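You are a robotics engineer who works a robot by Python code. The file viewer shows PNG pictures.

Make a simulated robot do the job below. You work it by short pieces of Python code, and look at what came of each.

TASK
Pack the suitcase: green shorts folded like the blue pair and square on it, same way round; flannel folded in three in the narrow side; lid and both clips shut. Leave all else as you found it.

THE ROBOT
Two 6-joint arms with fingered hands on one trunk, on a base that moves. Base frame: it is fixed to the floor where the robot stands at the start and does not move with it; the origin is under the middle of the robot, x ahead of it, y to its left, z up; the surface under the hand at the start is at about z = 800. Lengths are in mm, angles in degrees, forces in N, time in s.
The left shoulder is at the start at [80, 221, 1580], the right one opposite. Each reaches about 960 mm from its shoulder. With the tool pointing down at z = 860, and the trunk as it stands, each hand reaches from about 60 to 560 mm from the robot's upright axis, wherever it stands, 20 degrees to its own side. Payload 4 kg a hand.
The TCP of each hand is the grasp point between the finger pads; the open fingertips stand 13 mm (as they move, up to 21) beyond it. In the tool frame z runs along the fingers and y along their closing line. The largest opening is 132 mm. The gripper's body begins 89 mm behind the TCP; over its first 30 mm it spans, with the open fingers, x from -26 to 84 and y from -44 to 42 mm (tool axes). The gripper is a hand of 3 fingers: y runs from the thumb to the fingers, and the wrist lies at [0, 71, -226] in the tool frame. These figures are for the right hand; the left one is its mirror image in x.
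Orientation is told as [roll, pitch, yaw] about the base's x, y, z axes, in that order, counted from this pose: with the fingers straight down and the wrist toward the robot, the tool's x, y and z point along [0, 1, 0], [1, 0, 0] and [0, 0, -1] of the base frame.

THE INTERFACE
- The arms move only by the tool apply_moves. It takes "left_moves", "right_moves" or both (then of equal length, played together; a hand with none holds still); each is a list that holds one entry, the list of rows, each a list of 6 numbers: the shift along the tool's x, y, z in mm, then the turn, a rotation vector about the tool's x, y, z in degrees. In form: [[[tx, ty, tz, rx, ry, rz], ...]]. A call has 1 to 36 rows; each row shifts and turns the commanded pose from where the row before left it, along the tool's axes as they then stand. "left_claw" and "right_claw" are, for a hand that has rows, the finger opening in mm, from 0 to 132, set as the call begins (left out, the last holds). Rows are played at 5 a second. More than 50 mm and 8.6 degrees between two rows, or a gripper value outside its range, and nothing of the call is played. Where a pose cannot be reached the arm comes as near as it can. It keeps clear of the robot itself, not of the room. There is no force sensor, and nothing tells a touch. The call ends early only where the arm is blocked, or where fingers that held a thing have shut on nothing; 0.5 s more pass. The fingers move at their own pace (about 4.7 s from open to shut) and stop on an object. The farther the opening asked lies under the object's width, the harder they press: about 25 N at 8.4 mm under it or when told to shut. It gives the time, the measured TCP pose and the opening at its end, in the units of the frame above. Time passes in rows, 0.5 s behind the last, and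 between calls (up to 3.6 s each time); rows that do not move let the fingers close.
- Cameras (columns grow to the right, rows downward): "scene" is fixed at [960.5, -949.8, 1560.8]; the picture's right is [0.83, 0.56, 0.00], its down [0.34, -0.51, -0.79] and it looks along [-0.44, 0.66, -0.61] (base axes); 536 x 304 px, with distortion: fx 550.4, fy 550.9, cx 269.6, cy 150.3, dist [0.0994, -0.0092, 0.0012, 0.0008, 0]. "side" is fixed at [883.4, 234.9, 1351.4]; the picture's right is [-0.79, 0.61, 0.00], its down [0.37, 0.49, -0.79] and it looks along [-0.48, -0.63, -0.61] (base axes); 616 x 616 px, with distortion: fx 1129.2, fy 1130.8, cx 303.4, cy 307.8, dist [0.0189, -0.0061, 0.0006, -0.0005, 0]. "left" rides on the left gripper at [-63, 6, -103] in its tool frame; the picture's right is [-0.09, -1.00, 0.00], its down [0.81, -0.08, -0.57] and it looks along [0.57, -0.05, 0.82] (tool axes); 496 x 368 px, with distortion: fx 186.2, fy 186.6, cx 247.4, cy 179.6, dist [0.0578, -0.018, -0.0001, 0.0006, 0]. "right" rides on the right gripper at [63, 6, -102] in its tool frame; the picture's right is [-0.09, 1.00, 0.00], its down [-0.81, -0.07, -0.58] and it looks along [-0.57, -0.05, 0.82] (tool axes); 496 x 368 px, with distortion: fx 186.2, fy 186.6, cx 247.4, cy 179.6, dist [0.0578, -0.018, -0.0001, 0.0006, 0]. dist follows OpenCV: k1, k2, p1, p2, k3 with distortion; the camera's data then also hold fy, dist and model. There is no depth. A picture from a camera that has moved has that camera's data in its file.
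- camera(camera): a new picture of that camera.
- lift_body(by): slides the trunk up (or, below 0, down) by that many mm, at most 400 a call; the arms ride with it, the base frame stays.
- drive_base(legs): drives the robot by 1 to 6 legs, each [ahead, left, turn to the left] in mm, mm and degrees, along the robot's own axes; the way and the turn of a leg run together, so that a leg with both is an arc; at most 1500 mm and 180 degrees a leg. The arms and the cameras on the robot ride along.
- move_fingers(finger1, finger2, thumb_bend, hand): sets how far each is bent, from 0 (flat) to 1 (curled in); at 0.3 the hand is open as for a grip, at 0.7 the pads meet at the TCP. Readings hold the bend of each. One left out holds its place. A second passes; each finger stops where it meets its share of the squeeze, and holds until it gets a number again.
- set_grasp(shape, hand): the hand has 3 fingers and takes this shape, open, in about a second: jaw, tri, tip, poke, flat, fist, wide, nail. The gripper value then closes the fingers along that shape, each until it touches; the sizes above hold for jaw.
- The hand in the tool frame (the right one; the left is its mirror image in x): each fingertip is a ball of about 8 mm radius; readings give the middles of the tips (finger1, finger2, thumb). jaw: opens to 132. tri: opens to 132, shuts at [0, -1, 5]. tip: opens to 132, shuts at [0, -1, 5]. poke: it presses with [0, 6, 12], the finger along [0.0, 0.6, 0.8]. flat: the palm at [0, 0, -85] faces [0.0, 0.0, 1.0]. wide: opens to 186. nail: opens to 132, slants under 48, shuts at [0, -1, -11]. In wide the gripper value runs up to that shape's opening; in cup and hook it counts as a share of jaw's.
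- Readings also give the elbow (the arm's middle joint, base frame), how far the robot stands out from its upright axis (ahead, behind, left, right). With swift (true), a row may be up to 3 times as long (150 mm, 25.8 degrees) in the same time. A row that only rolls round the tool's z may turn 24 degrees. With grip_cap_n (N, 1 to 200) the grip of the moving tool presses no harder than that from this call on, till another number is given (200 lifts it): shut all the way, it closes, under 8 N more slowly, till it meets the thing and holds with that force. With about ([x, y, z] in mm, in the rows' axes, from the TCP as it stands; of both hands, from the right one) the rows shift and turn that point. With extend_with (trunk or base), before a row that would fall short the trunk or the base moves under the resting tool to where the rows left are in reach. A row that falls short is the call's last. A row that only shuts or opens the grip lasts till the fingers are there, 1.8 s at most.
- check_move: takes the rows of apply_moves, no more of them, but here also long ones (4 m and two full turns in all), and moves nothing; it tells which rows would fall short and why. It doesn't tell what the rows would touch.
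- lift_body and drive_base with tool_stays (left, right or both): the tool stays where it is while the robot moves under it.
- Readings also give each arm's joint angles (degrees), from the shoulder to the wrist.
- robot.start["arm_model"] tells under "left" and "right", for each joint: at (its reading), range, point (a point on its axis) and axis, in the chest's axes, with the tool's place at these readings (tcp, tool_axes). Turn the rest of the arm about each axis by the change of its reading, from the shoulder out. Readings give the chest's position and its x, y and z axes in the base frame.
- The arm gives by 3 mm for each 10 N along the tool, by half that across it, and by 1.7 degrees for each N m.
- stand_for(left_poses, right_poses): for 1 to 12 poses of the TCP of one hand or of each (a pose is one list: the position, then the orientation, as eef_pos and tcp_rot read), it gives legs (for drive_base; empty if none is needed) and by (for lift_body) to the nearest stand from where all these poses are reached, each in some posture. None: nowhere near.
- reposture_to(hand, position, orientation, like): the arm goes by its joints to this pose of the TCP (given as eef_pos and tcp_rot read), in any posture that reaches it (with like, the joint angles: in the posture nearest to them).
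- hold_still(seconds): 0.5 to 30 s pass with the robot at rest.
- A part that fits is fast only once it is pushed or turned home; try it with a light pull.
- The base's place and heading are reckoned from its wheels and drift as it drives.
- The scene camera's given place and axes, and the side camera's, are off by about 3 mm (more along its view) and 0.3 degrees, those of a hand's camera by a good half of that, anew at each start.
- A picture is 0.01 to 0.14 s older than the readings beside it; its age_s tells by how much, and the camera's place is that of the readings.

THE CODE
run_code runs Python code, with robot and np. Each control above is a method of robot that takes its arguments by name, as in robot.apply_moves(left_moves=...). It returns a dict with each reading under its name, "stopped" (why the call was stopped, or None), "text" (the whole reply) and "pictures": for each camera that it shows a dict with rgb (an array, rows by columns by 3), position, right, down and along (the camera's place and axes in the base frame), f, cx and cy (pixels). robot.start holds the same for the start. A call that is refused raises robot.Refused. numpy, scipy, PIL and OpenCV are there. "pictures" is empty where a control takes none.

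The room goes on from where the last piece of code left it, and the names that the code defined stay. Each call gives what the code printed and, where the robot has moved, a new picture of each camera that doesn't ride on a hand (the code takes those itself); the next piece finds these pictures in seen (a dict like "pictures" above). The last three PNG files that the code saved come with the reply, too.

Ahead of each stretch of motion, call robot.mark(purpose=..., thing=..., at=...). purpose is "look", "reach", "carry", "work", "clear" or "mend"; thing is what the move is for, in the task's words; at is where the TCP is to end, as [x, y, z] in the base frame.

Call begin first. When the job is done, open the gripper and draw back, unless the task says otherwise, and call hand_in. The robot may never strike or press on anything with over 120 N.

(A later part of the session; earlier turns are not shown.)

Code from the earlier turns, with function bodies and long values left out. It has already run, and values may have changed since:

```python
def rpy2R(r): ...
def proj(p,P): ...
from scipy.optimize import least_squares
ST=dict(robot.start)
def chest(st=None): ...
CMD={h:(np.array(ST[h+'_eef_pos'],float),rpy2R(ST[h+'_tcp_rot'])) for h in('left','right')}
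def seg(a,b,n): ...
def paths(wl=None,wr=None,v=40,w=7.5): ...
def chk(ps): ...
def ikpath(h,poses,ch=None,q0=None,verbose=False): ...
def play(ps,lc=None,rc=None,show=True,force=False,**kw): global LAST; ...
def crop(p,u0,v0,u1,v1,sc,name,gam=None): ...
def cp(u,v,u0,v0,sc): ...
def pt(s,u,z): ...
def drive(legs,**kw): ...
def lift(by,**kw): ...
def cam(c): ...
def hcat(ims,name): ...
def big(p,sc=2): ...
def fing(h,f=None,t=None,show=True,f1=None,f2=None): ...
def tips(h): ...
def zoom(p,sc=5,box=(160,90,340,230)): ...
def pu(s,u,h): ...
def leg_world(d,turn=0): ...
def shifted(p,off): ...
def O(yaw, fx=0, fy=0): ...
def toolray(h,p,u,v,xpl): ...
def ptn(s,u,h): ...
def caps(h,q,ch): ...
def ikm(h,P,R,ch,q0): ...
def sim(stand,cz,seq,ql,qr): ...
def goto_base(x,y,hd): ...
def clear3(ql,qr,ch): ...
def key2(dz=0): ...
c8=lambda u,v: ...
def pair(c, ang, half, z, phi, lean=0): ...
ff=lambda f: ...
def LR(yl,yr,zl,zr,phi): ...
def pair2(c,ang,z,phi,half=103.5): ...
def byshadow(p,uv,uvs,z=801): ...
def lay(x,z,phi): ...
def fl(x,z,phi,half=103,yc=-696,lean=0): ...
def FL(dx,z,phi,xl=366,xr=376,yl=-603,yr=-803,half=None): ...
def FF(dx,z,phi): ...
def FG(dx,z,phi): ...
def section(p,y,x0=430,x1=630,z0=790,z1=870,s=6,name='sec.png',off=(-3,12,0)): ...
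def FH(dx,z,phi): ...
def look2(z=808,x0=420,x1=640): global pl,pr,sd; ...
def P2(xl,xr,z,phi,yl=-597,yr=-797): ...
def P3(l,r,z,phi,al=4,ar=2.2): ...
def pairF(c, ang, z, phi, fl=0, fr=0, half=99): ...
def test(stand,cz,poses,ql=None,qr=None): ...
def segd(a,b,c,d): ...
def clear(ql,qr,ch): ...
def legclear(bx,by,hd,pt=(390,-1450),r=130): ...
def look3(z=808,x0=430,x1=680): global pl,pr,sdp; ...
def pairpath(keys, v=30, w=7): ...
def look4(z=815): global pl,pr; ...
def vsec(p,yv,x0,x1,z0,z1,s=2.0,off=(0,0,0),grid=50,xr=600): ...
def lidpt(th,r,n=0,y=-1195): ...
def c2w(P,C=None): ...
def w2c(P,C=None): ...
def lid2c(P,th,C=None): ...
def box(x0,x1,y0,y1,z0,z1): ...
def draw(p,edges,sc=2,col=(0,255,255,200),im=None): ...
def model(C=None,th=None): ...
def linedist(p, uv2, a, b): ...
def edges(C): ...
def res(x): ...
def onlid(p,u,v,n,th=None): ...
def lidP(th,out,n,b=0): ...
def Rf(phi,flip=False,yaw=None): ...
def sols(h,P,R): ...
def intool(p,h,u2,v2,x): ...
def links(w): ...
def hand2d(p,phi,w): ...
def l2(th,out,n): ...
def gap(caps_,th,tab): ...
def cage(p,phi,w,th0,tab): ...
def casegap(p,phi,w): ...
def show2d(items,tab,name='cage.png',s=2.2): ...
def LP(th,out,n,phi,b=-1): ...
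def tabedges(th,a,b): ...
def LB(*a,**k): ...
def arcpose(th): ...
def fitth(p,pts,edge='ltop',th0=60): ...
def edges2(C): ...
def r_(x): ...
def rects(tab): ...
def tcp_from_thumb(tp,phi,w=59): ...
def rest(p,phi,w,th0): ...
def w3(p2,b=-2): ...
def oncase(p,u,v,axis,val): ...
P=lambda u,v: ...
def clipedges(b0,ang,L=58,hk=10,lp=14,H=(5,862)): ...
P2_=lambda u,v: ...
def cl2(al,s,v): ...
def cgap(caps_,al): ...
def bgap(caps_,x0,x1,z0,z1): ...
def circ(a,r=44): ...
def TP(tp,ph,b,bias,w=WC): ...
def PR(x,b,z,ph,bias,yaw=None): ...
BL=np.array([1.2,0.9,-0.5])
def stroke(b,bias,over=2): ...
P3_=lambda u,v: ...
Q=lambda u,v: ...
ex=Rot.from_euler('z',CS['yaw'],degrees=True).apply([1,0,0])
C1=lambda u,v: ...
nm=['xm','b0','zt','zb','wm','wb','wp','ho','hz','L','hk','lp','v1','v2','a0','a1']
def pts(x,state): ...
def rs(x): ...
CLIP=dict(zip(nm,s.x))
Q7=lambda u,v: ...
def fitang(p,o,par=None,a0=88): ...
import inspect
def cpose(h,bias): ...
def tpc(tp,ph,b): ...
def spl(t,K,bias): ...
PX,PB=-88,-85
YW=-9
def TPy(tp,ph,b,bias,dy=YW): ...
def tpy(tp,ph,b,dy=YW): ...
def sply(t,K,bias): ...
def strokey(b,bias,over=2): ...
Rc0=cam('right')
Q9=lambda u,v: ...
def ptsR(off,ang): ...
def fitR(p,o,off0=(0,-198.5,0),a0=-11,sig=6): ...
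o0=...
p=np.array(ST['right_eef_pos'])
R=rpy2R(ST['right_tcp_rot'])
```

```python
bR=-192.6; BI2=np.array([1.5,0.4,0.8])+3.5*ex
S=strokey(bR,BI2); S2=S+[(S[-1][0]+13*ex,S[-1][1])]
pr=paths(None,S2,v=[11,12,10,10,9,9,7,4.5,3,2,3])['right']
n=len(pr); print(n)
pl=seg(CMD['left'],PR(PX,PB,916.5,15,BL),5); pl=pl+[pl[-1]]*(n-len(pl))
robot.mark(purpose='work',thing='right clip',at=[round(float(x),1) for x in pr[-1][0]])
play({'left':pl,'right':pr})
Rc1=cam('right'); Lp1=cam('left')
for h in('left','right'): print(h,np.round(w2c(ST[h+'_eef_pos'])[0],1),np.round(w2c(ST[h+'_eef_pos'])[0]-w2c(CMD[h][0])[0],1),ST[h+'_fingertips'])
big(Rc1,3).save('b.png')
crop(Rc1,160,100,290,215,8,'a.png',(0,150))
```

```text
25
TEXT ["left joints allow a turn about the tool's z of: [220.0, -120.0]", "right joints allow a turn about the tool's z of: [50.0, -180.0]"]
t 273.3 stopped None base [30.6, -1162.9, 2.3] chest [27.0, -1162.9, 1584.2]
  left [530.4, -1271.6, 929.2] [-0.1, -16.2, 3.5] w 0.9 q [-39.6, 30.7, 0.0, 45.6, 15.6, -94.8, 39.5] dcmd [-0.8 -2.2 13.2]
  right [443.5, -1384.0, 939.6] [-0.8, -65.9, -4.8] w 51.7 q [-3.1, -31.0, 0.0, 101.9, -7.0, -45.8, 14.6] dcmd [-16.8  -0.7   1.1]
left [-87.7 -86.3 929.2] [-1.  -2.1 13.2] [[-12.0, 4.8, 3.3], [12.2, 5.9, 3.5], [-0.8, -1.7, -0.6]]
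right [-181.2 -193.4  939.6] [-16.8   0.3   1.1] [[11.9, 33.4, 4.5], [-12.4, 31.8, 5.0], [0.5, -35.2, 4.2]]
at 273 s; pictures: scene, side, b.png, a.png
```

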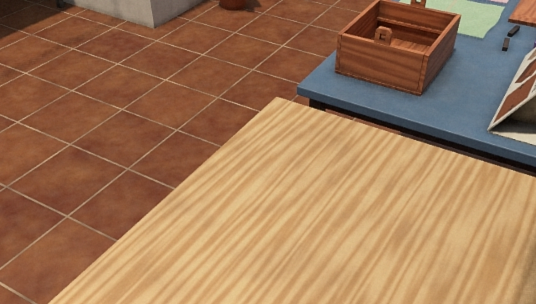

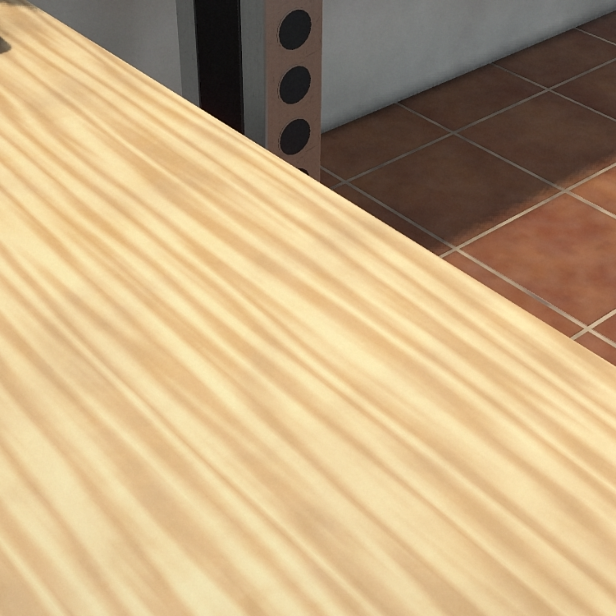

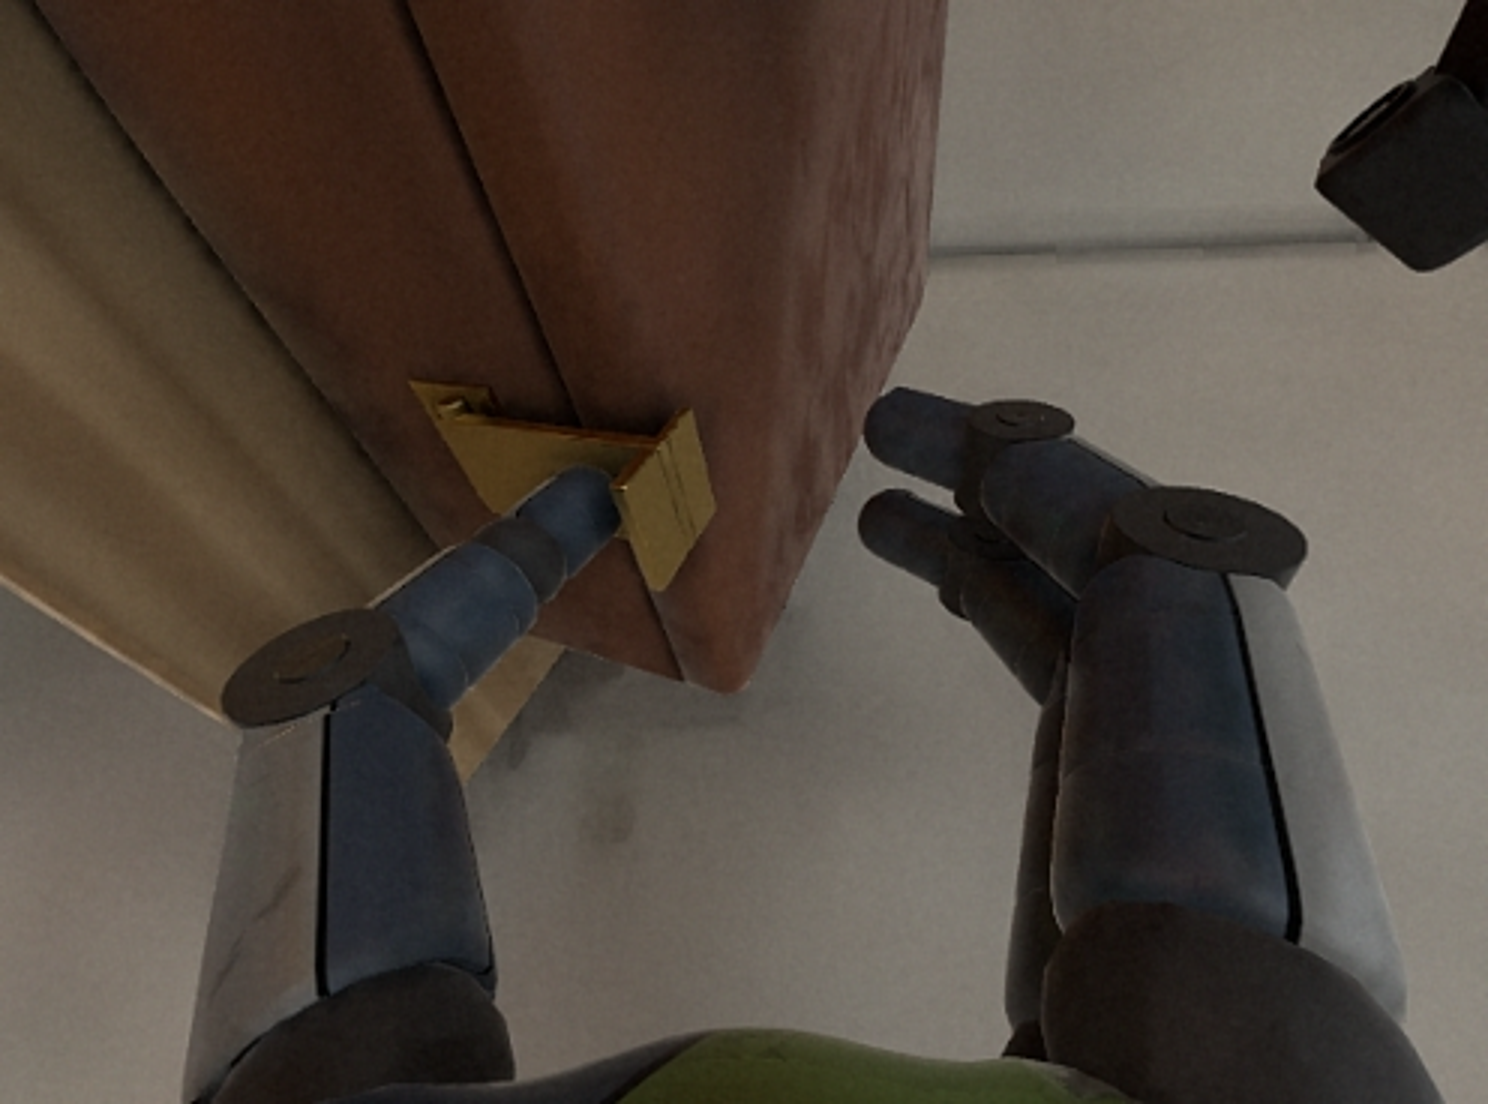

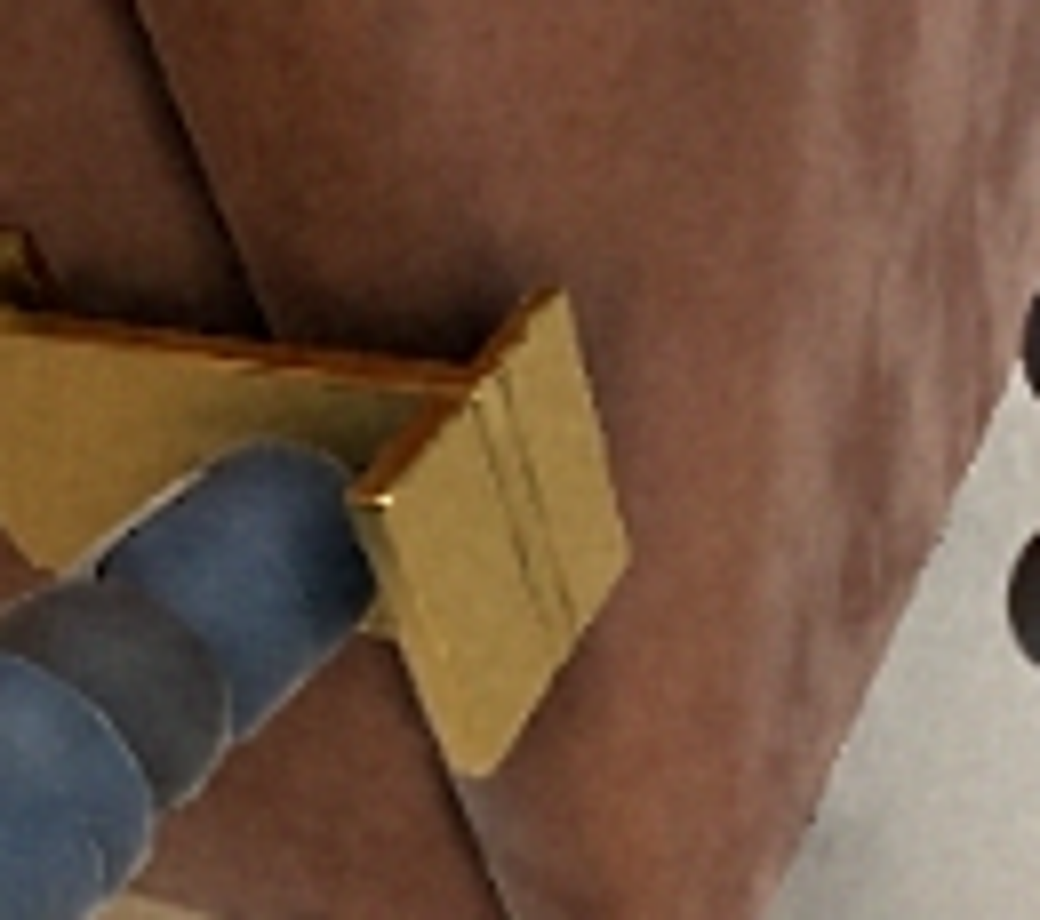

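```python
crop(Rc1,125,110,255,210,9,'a.png',(0,130))
```

```text
at 273 s; pictures: a.png
```

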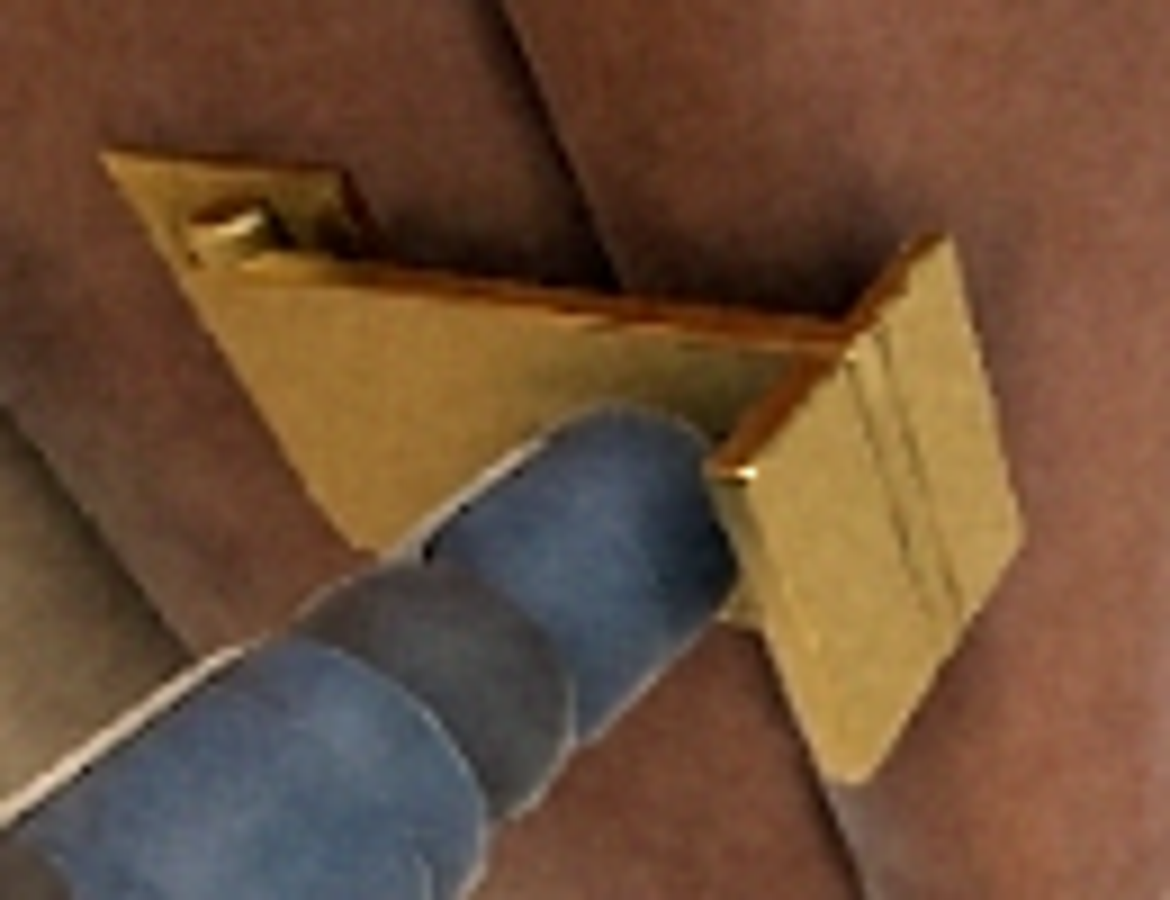

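```python
Q=lambda u,v:cp(u,v,125,110,9)
o1=dict(mtr=Q(338,177),mbr=Q(103,155),hR=Q(949,236),hL=Q(1027,540),lR=Q(748,476),lL=Q(858,793),p1=Q(878,324),p2=Q(848,358))
print(fitR(Rc1,o1,off0=(3.5,-192.6,0),a0=89))
print(fitR(Rc1,o1,off0=(3.5,-192.6,0),a0=89,sig=1.0))
p=np.array(ST['right_eef_pos']);R=rpy2R(ST['right_tcp_rot']); print(w2c(p+R@np.array(ST['right_fingertips'][2])))
ims=[]
for nme in ('Lc1','Lc2','Lc3','Lc4','Lc5'):
    if nme in globals():
        P=globals()[nme]; print(nme,np.round(w2c(P['position'])[0],1))
print(np.round(w2c(Rc1['position'])[0],1))
```

```text
(array([  90. ,    5.9, -193.7,   -0.6]), np.float64(0.73), array([0.22, 0.28, 0.24, 0.27]))
(array([  90. ,    5.7, -193.5,   -0.4]), np.float64(0.93), array([0.22, 0.26, 0.23, 0.25]))
[[-191.51318994 -191.41677594  905.75056561]]
Lc1 [-338.7  120.   902. ]
Lc2 [-280.3  120.9  983.8]
Lc3 [-278.1  121.3  983.5]
Lc4 [-273.7  122.1  983.2]
Lc5 [-301.8  121.3  982.2]
[-260.6 -117.4  986.9]
at 273 s; pictures: none, as the robot has not moved
```

```python
pr_=(CMD['right'][0]-50*ex,CMD['right'][1]); pl_=(CMD['left'][0]+[0,0,32],CMD['left'][1])
pr=seg(CMD['right'],pr_,6); pl=[CMD['left']]+seg(CMD['left'],pl_,5)
robot.mark(purpose='clear',thing='right clip and lid',at=[round(float(x),1) for x in pr_[0]])
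play({'left':pl,'right':pr})
Rc2=cam('right'); Lp2=cam('left')
big(Rc2,3).save('b.png'); big(Lp2,2).save('c.png')
M=ptsR(np.array([5.9,-193.7,-0.6]),90)
print({k:np.round(proj(Rc2,c2w(v))[0],1) for k,v in M.items()})
crop(Rc2,150,85,280,185,9,'a.png',(0,130))
```

```text
TEXT ["left joints allow a turn about the tool's z of: [220.0, -120.0]", "right joints allow a turn about the tool's z of: [20.0, -180.0]"]
t 275.9 stopped None base [30.7, -1162.9, 2.3] chest [35.1, -1164.3, 1584.1]
  left [530.1, -1269.7, 949.1] [0.0, -15.2, 3.3] w 0.0 q [-39.5, 28.4, 0.0, 53.5, 16.1, -100.8, 40.8] dcmd [-1.1 -0.3  1.1]
  right [409.7, -1387.0, 939.1] [0.5, -68.0, -6.1] w 50.2 q [-4.0, -36.7, 0.0, 103.2, -8.7, -39.3, 17.4] dcmd [-0.7 -0.7  0.6]
{'mtr': array([187.1, 108.6]), 'mtl': array([203.1, 149.8]), 'mbr': array([161.9, 108.1]), 'hR': array([247.8, 111.5]), 'hL': array([252.9, 144.2]), 'lR': array([232.7, 131.2]), 'lL': array([240.5, 165. ]), 'p1': array([242.3, 118.8]), 'p2': array([240.2, 121.5]), 'bR': array([176.4, 113.2]), 'bL': array([192.2, 149.3])}
at 276 s; pictures: scene, side, b.png, c.png, a.png
```

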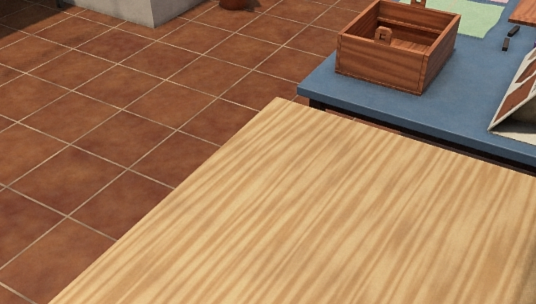

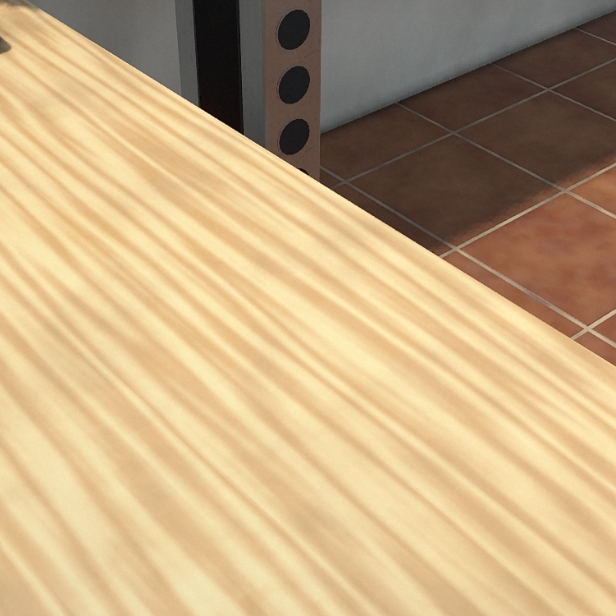

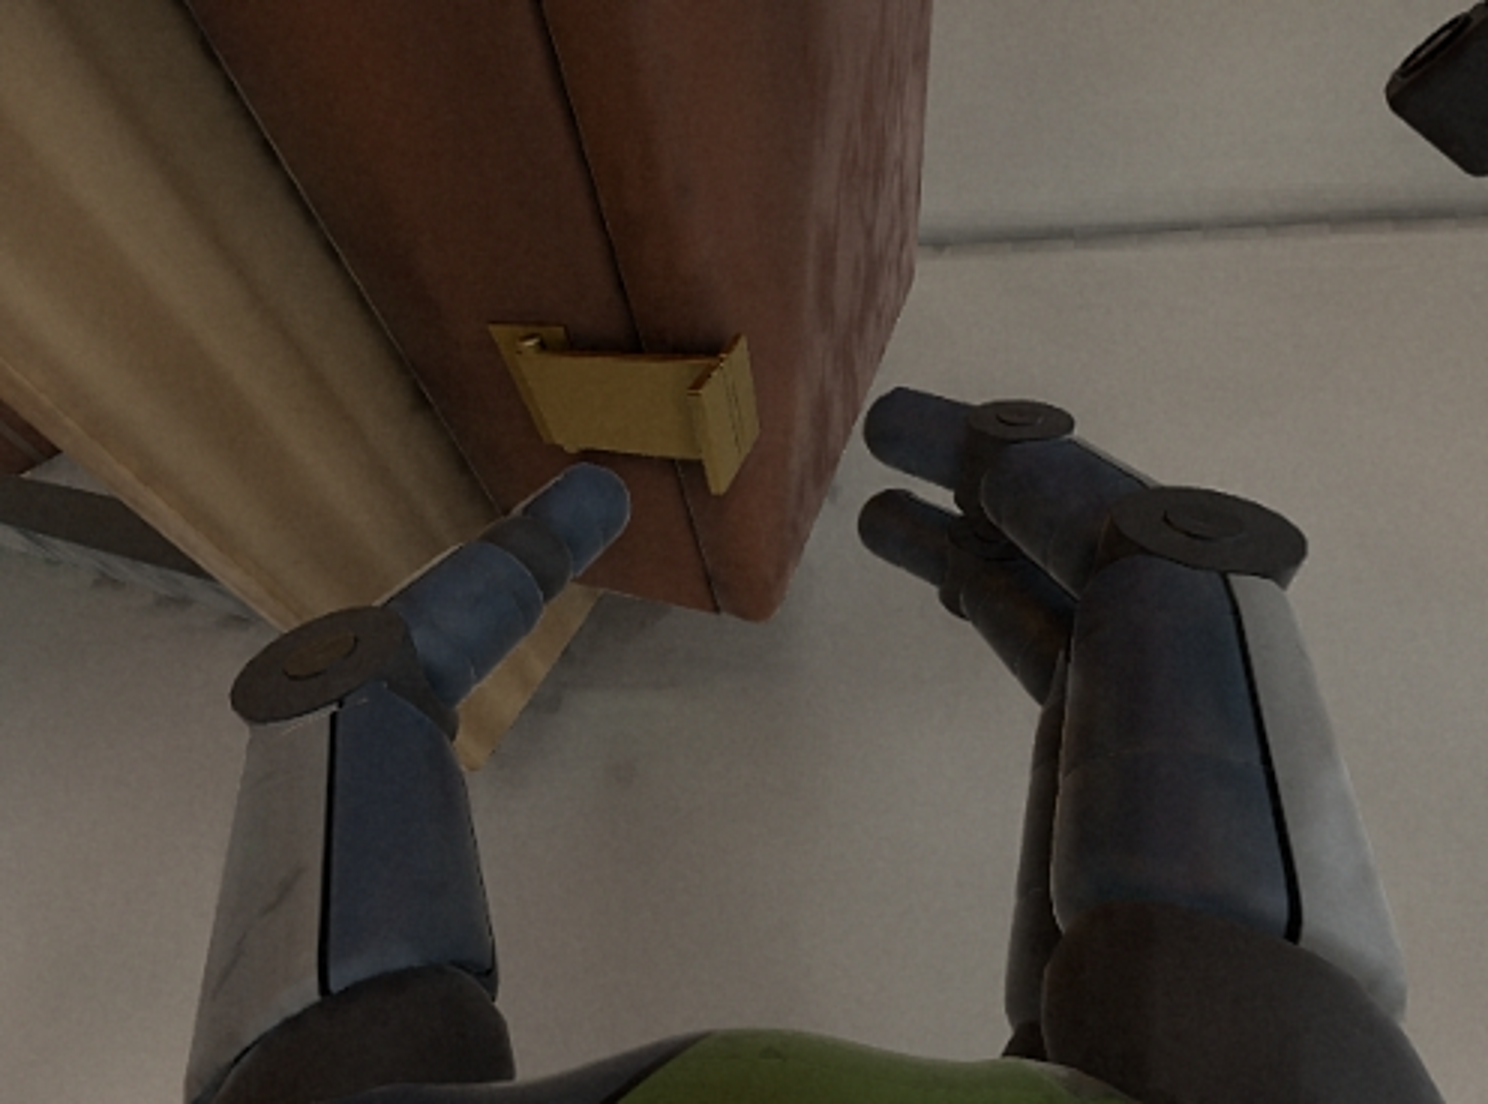

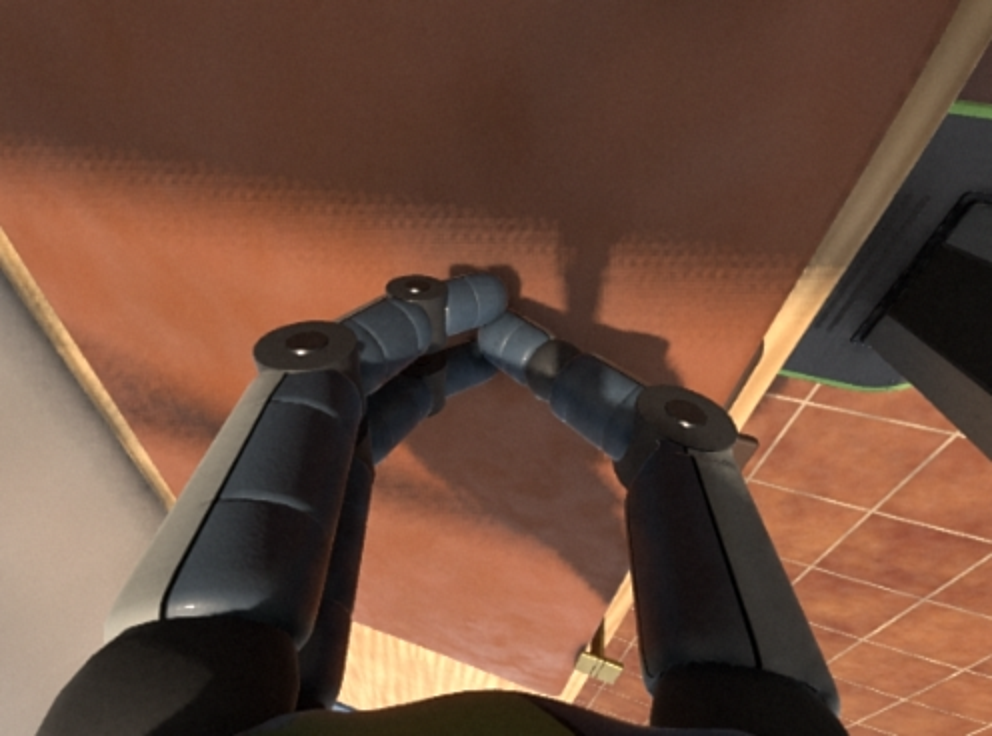

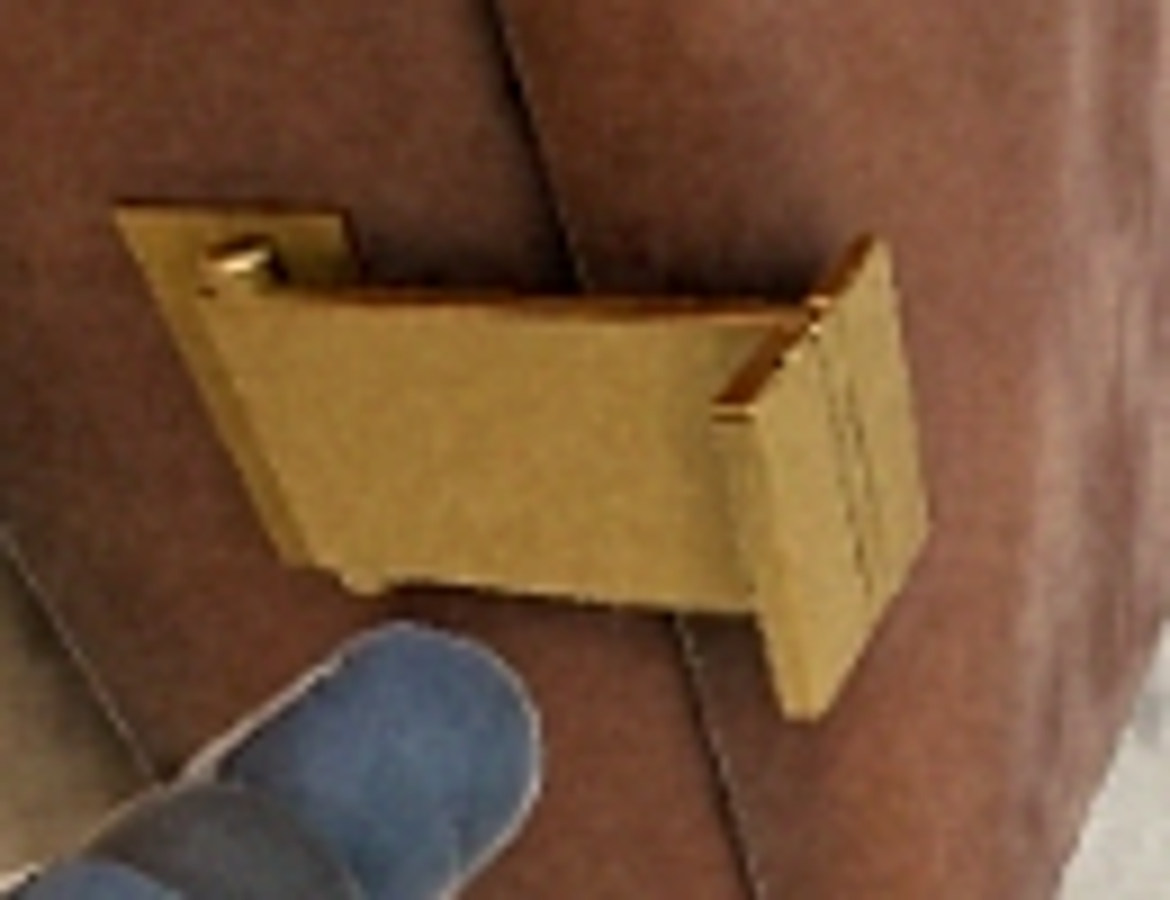

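```python
Q=lambda u,v:cp(u,v,150,85,9)
o2=dict(mtr=Q(339,215),mbr=Q(113,208),hR=Q(885,238),hL=Q(930,530),lR=Q(752,414),lL=Q(817,722),p1=Q(834,303),p2=Q(816,331),bR=Q(241,257))
print(fitR(Rc2,o2,off0=(5.9,-193.7,0),a0=89))
l0=cpose('left',BL); c=w2c(CMD['right'][0])[0]; r0=[c[0],c[1],c[2],68,YW]
tE=[0,4,9,14]
KL=np.array([l0,[-115,-45,1000,20],[-205,90,1045,33],[-270,170,1055,40]])
KR=np.array([r0,[-240,-197,975,62,YW],[-265,-205,1030,48,-6],[-275,-210,1055,40,-4]])
psE={'left':spl(tE,KL,BL),'right':sply(tE,KR,np.zeros(3))}
ql,el=ikpath('left',psE['left']); qr,er=ikpath('right',psE['right'])
for i in range(len(ql)):
    print(i,np.round(w2c(psE['left'][i][0])[0]),np.round(w2c(psE['right'][i][0])[0]),el[i].round(1),er[i].round(1),clear(ql[i],qr[i],chest()),np.round(ql[i]),np.round(qr[i]))
chk(psE)
```

```text
(array([  90.2,    6.2, -193.6,   -0.7]), np.float64(0.49), array([0.26, 0.38, 0.24, 0.28]))
0 [-90. -79. 962.] [-221. -194.  947.] 0.0 0.0 (100, 't', 'f2') [ -39.   27.    0.   58.   16. -103.   42.] [ -3. -37.   0. 105.  -8. -42.  16.]
1 [-96. -70. 976.] [-228. -195.  956.] 0.0 0.0 (104, 'cam', 'f') [ -39.   24.    0.   65.   15. -106.   42.] [ -3. -39.   0. 108.  -6. -45.  14.]
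2 [-104.  -58.  988.] [-234. -196.  965.] 0.0 0.0 (105, 'cam', 'f') [ -39.   20.    0.   73.   15. -109.   43.] [ -2. -40.   0. 111.  -5. -48.  12.]
3 [-114.  -44.  999.] [-240. -197.  975.] 0.0 0.0 (106, 'cam', 'f') [ -39.   17.    0.   80.   14. -111.   44.] [ -1. -41.   0. 115.  -4. -52.  10.]
4 [-127.  -24. 1010.] [-246. -198.  986.] 0.0 0.0 (109, 'cam', 'f') [ -39.   12.    0.   88.   13. -113.   44.] [  1. -42.   0. 118.  -3. -57.   8.]
5 [-145.    4. 1021.] [-251. -200.  998.] 0.0 0.0 (116, 'cam', 'cam') [ -39.    6.    0.   97.   11. -114.   43.] [  4. -42.   0. 122.  -1. -63.   4.]
6 [-166.   36. 1031.] [-257. -202. 1010.] 0.0 0.0 (110, 'cam', 'cam') [ -38.   -1.    0.  106.    8. -115.   42.] [  6. -42.   0. 125.  -0. -69.   0.]
7 [-186.   66. 1039.] [-261. -204. 1021.] 0.0 0.0 (112, 'cam', 'cam') [ -38.   -8.    0.  114.    6. -114.   41.] [  8. -42.   0. 128.   0. -76.  -3.]
8 [-204.   91. 1044.] [-265. -205. 1030.] 0.0 0.0 (119, 'cam', 'cam') [ -37.  -13.    0.  120.    5. -112.   40.] [ 10. -42.   0. 130.   1. -81.  -5.]
9 [-218.  110. 1048.] [-268. -206. 1037.] 0.0 0.0 (128, 'cam', 'cam') [ -37.  -18.    0.  124.    3. -110.   39.] [ 10. -41.   0. 132.   1. -85.  -6.]
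10 [-232.  128. 1050.] [-270. -207. 1043.] 0.0 0.0 (141, 'cam', 'cam') [ -36.  -22.    0.  127.    2. -108.   38.] [ 11. -40.   0. 133.   1. -89.  -7.]
11 [-246.  145. 1053.] [-272. -208. 1048.] 0.0 0.0 (155, 'cam', 'cam') [ -36.  -26.    0.  130.    1. -105.   37.] [ 12. -40.   0. 134.   0. -92.  -8.]
12 [-258.  159. 1054.] [-274. -209. 1052.] 0.0 0.0 (168, 'cam', 'cam') [ -36.  -30.    0.  132.    1. -103.   37.] [ 12. -39.   0. 135.   0. -95.  -9.]
13 [-269.  171. 1054.] [-275. -210. 1055.] 0.0 0.0 (181, 'cam', 'cam') [ -35.  -33.    0.  133.    0. -100.   36.] [ 13. -38.   0. 136.  -0. -98. -10.]
every row is in reach
left fingertips at the last pose, as now bent (base frame): [[340.0, -1038.0, 1055.0], [338.0, -1014.0, 1055.0], [331.0, -1026.0, 1053.0]]
right fingertips at the last pose, as now bent (base frame): [[379.0, -1395.0, 1073.0], [378.0, -1419.0, 1072.0], [327.0, -1407.0, 1030.0]]
at 276 s; pictures: scene, side
```

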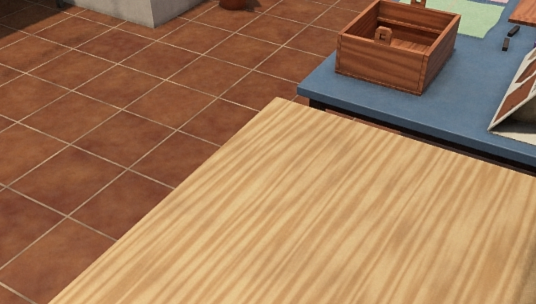

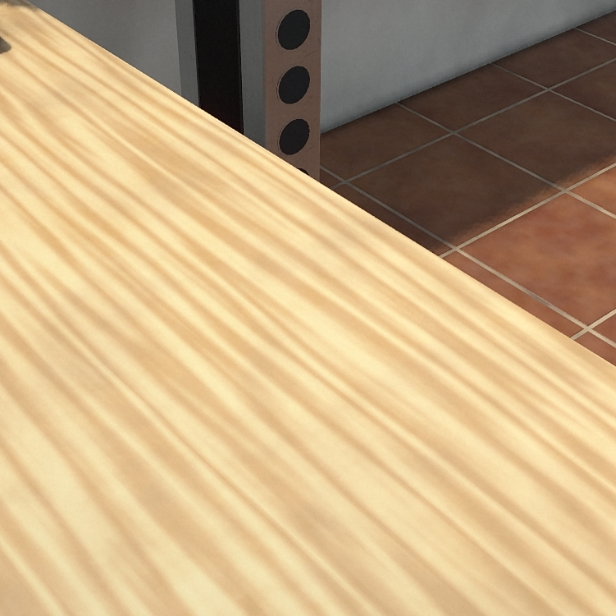

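```python
KL=np.array([l0,[-115,-45,1000,24],[-205,90,1045,39],[-270,170,1055,44]])
KR=np.array([r0,[-243,-197,975,62,YW],[-267,-200,1030,50,-7],[-275,-200,1055,44,-6]])
psE={'left':spl(tE,KL,BL),'right':sply(tE,KR,np.zeros(3))}
r=chk(psE)
assert 'every row is in reach' in r['text']
robot.mark(purpose='clear',thing='suitcase',at=[round(float(x),1) for x in psE['right'][-1][0]])
play(psE,lc=85,rc=85)
Le=cam('left'); Re=cam('right')
big(Le,3).save('a.png'); big(Re,3).save('b.png')
```

```text
every row is in reach
left fingertips at the last pose, as now bent (base frame): [[340.0, -1038.0, 1056.0], [338.0, -1014.0, 1056.0], [331.0, -1026.0, 1053.0]]
right fingertips at the last pose, as now bent (base frame): [[377.0, -1386.0, 1074.0], [375.0, -1410.0, 1074.0], [327.0, -1396.0, 1029.0]]
TEXT ["left joints allow a turn about the tool's z of: [70.0, -100.0]", "right joints allow a turn about the tool's z of: [0.0, -160.0]"]
t 279.9 stopped None base [30.8, -1162.9, 2.3] chest [32.8, -1162.5, 1584.1]
  left [333.1, -1025.7, 1056.0] [-0.2, -44.2, 3.5] w 83.2 q [-39.4, -36.1, 0.0, 133.8, -2.6, -94.4, 40.2] dcmd [-1.3 -0.   1.5]
  right [348.4, -1396.7, 1055.1] [0.2, -44.2, -2.8] w 84.4 q [8.3, -42.1, 0.0, 136.0, 0.4, -89.7, -3.3] dcmd [-1.8 -0.5  0.1]
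at 280 s; pictures: scene, side, a.png, b.png
```

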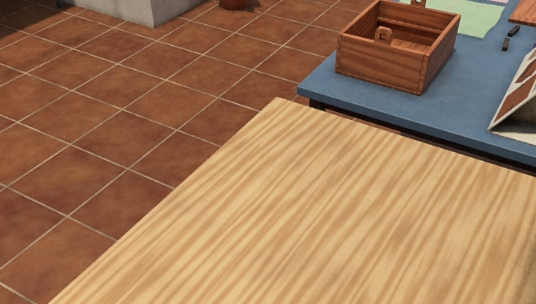

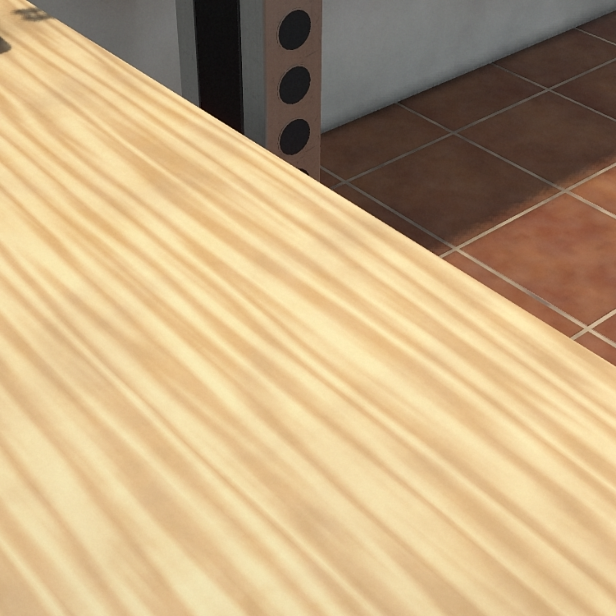

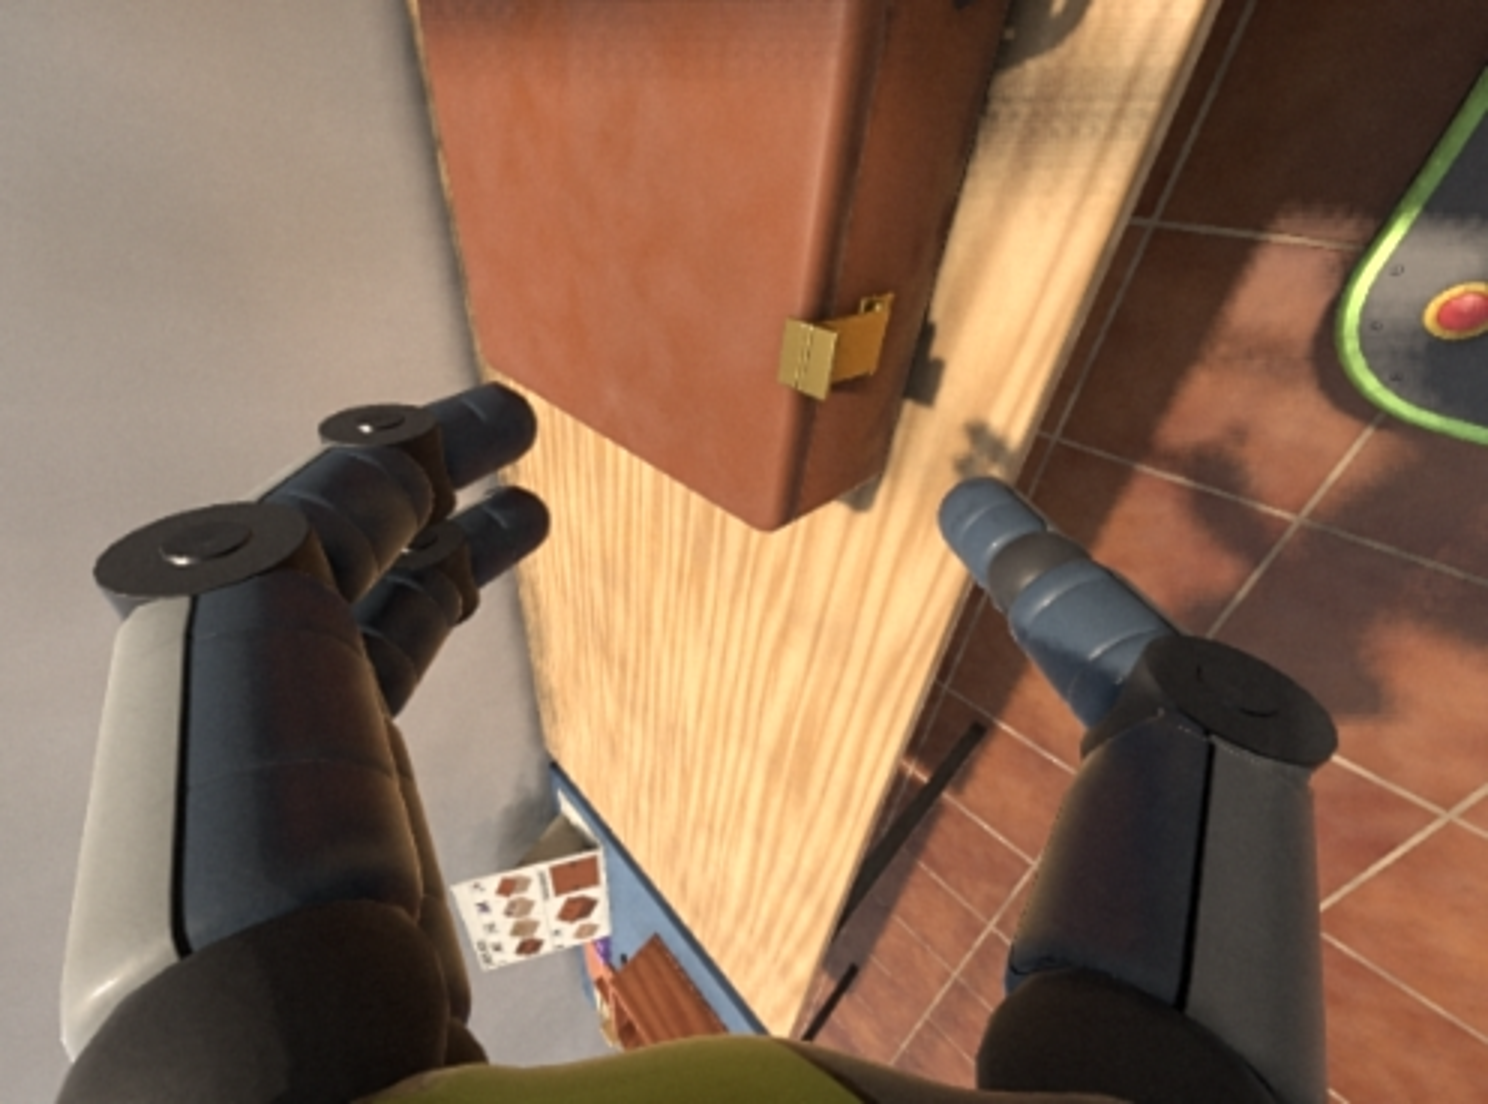

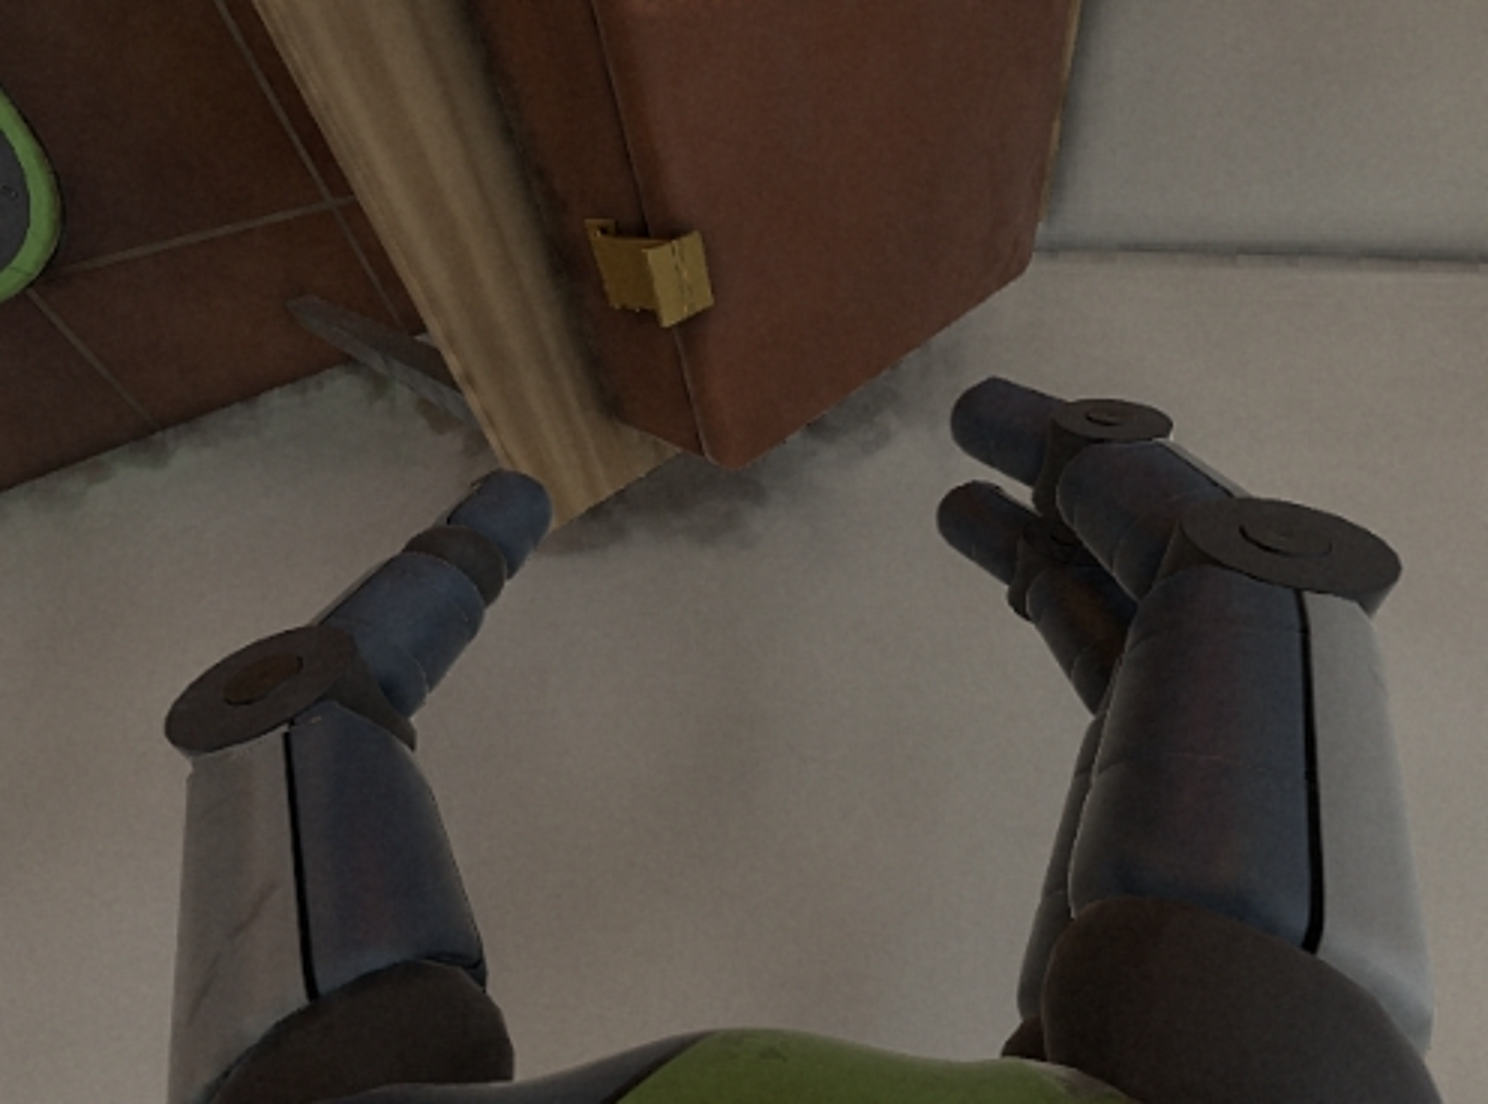

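Request:
hand_in()

```text
Handed in.
```

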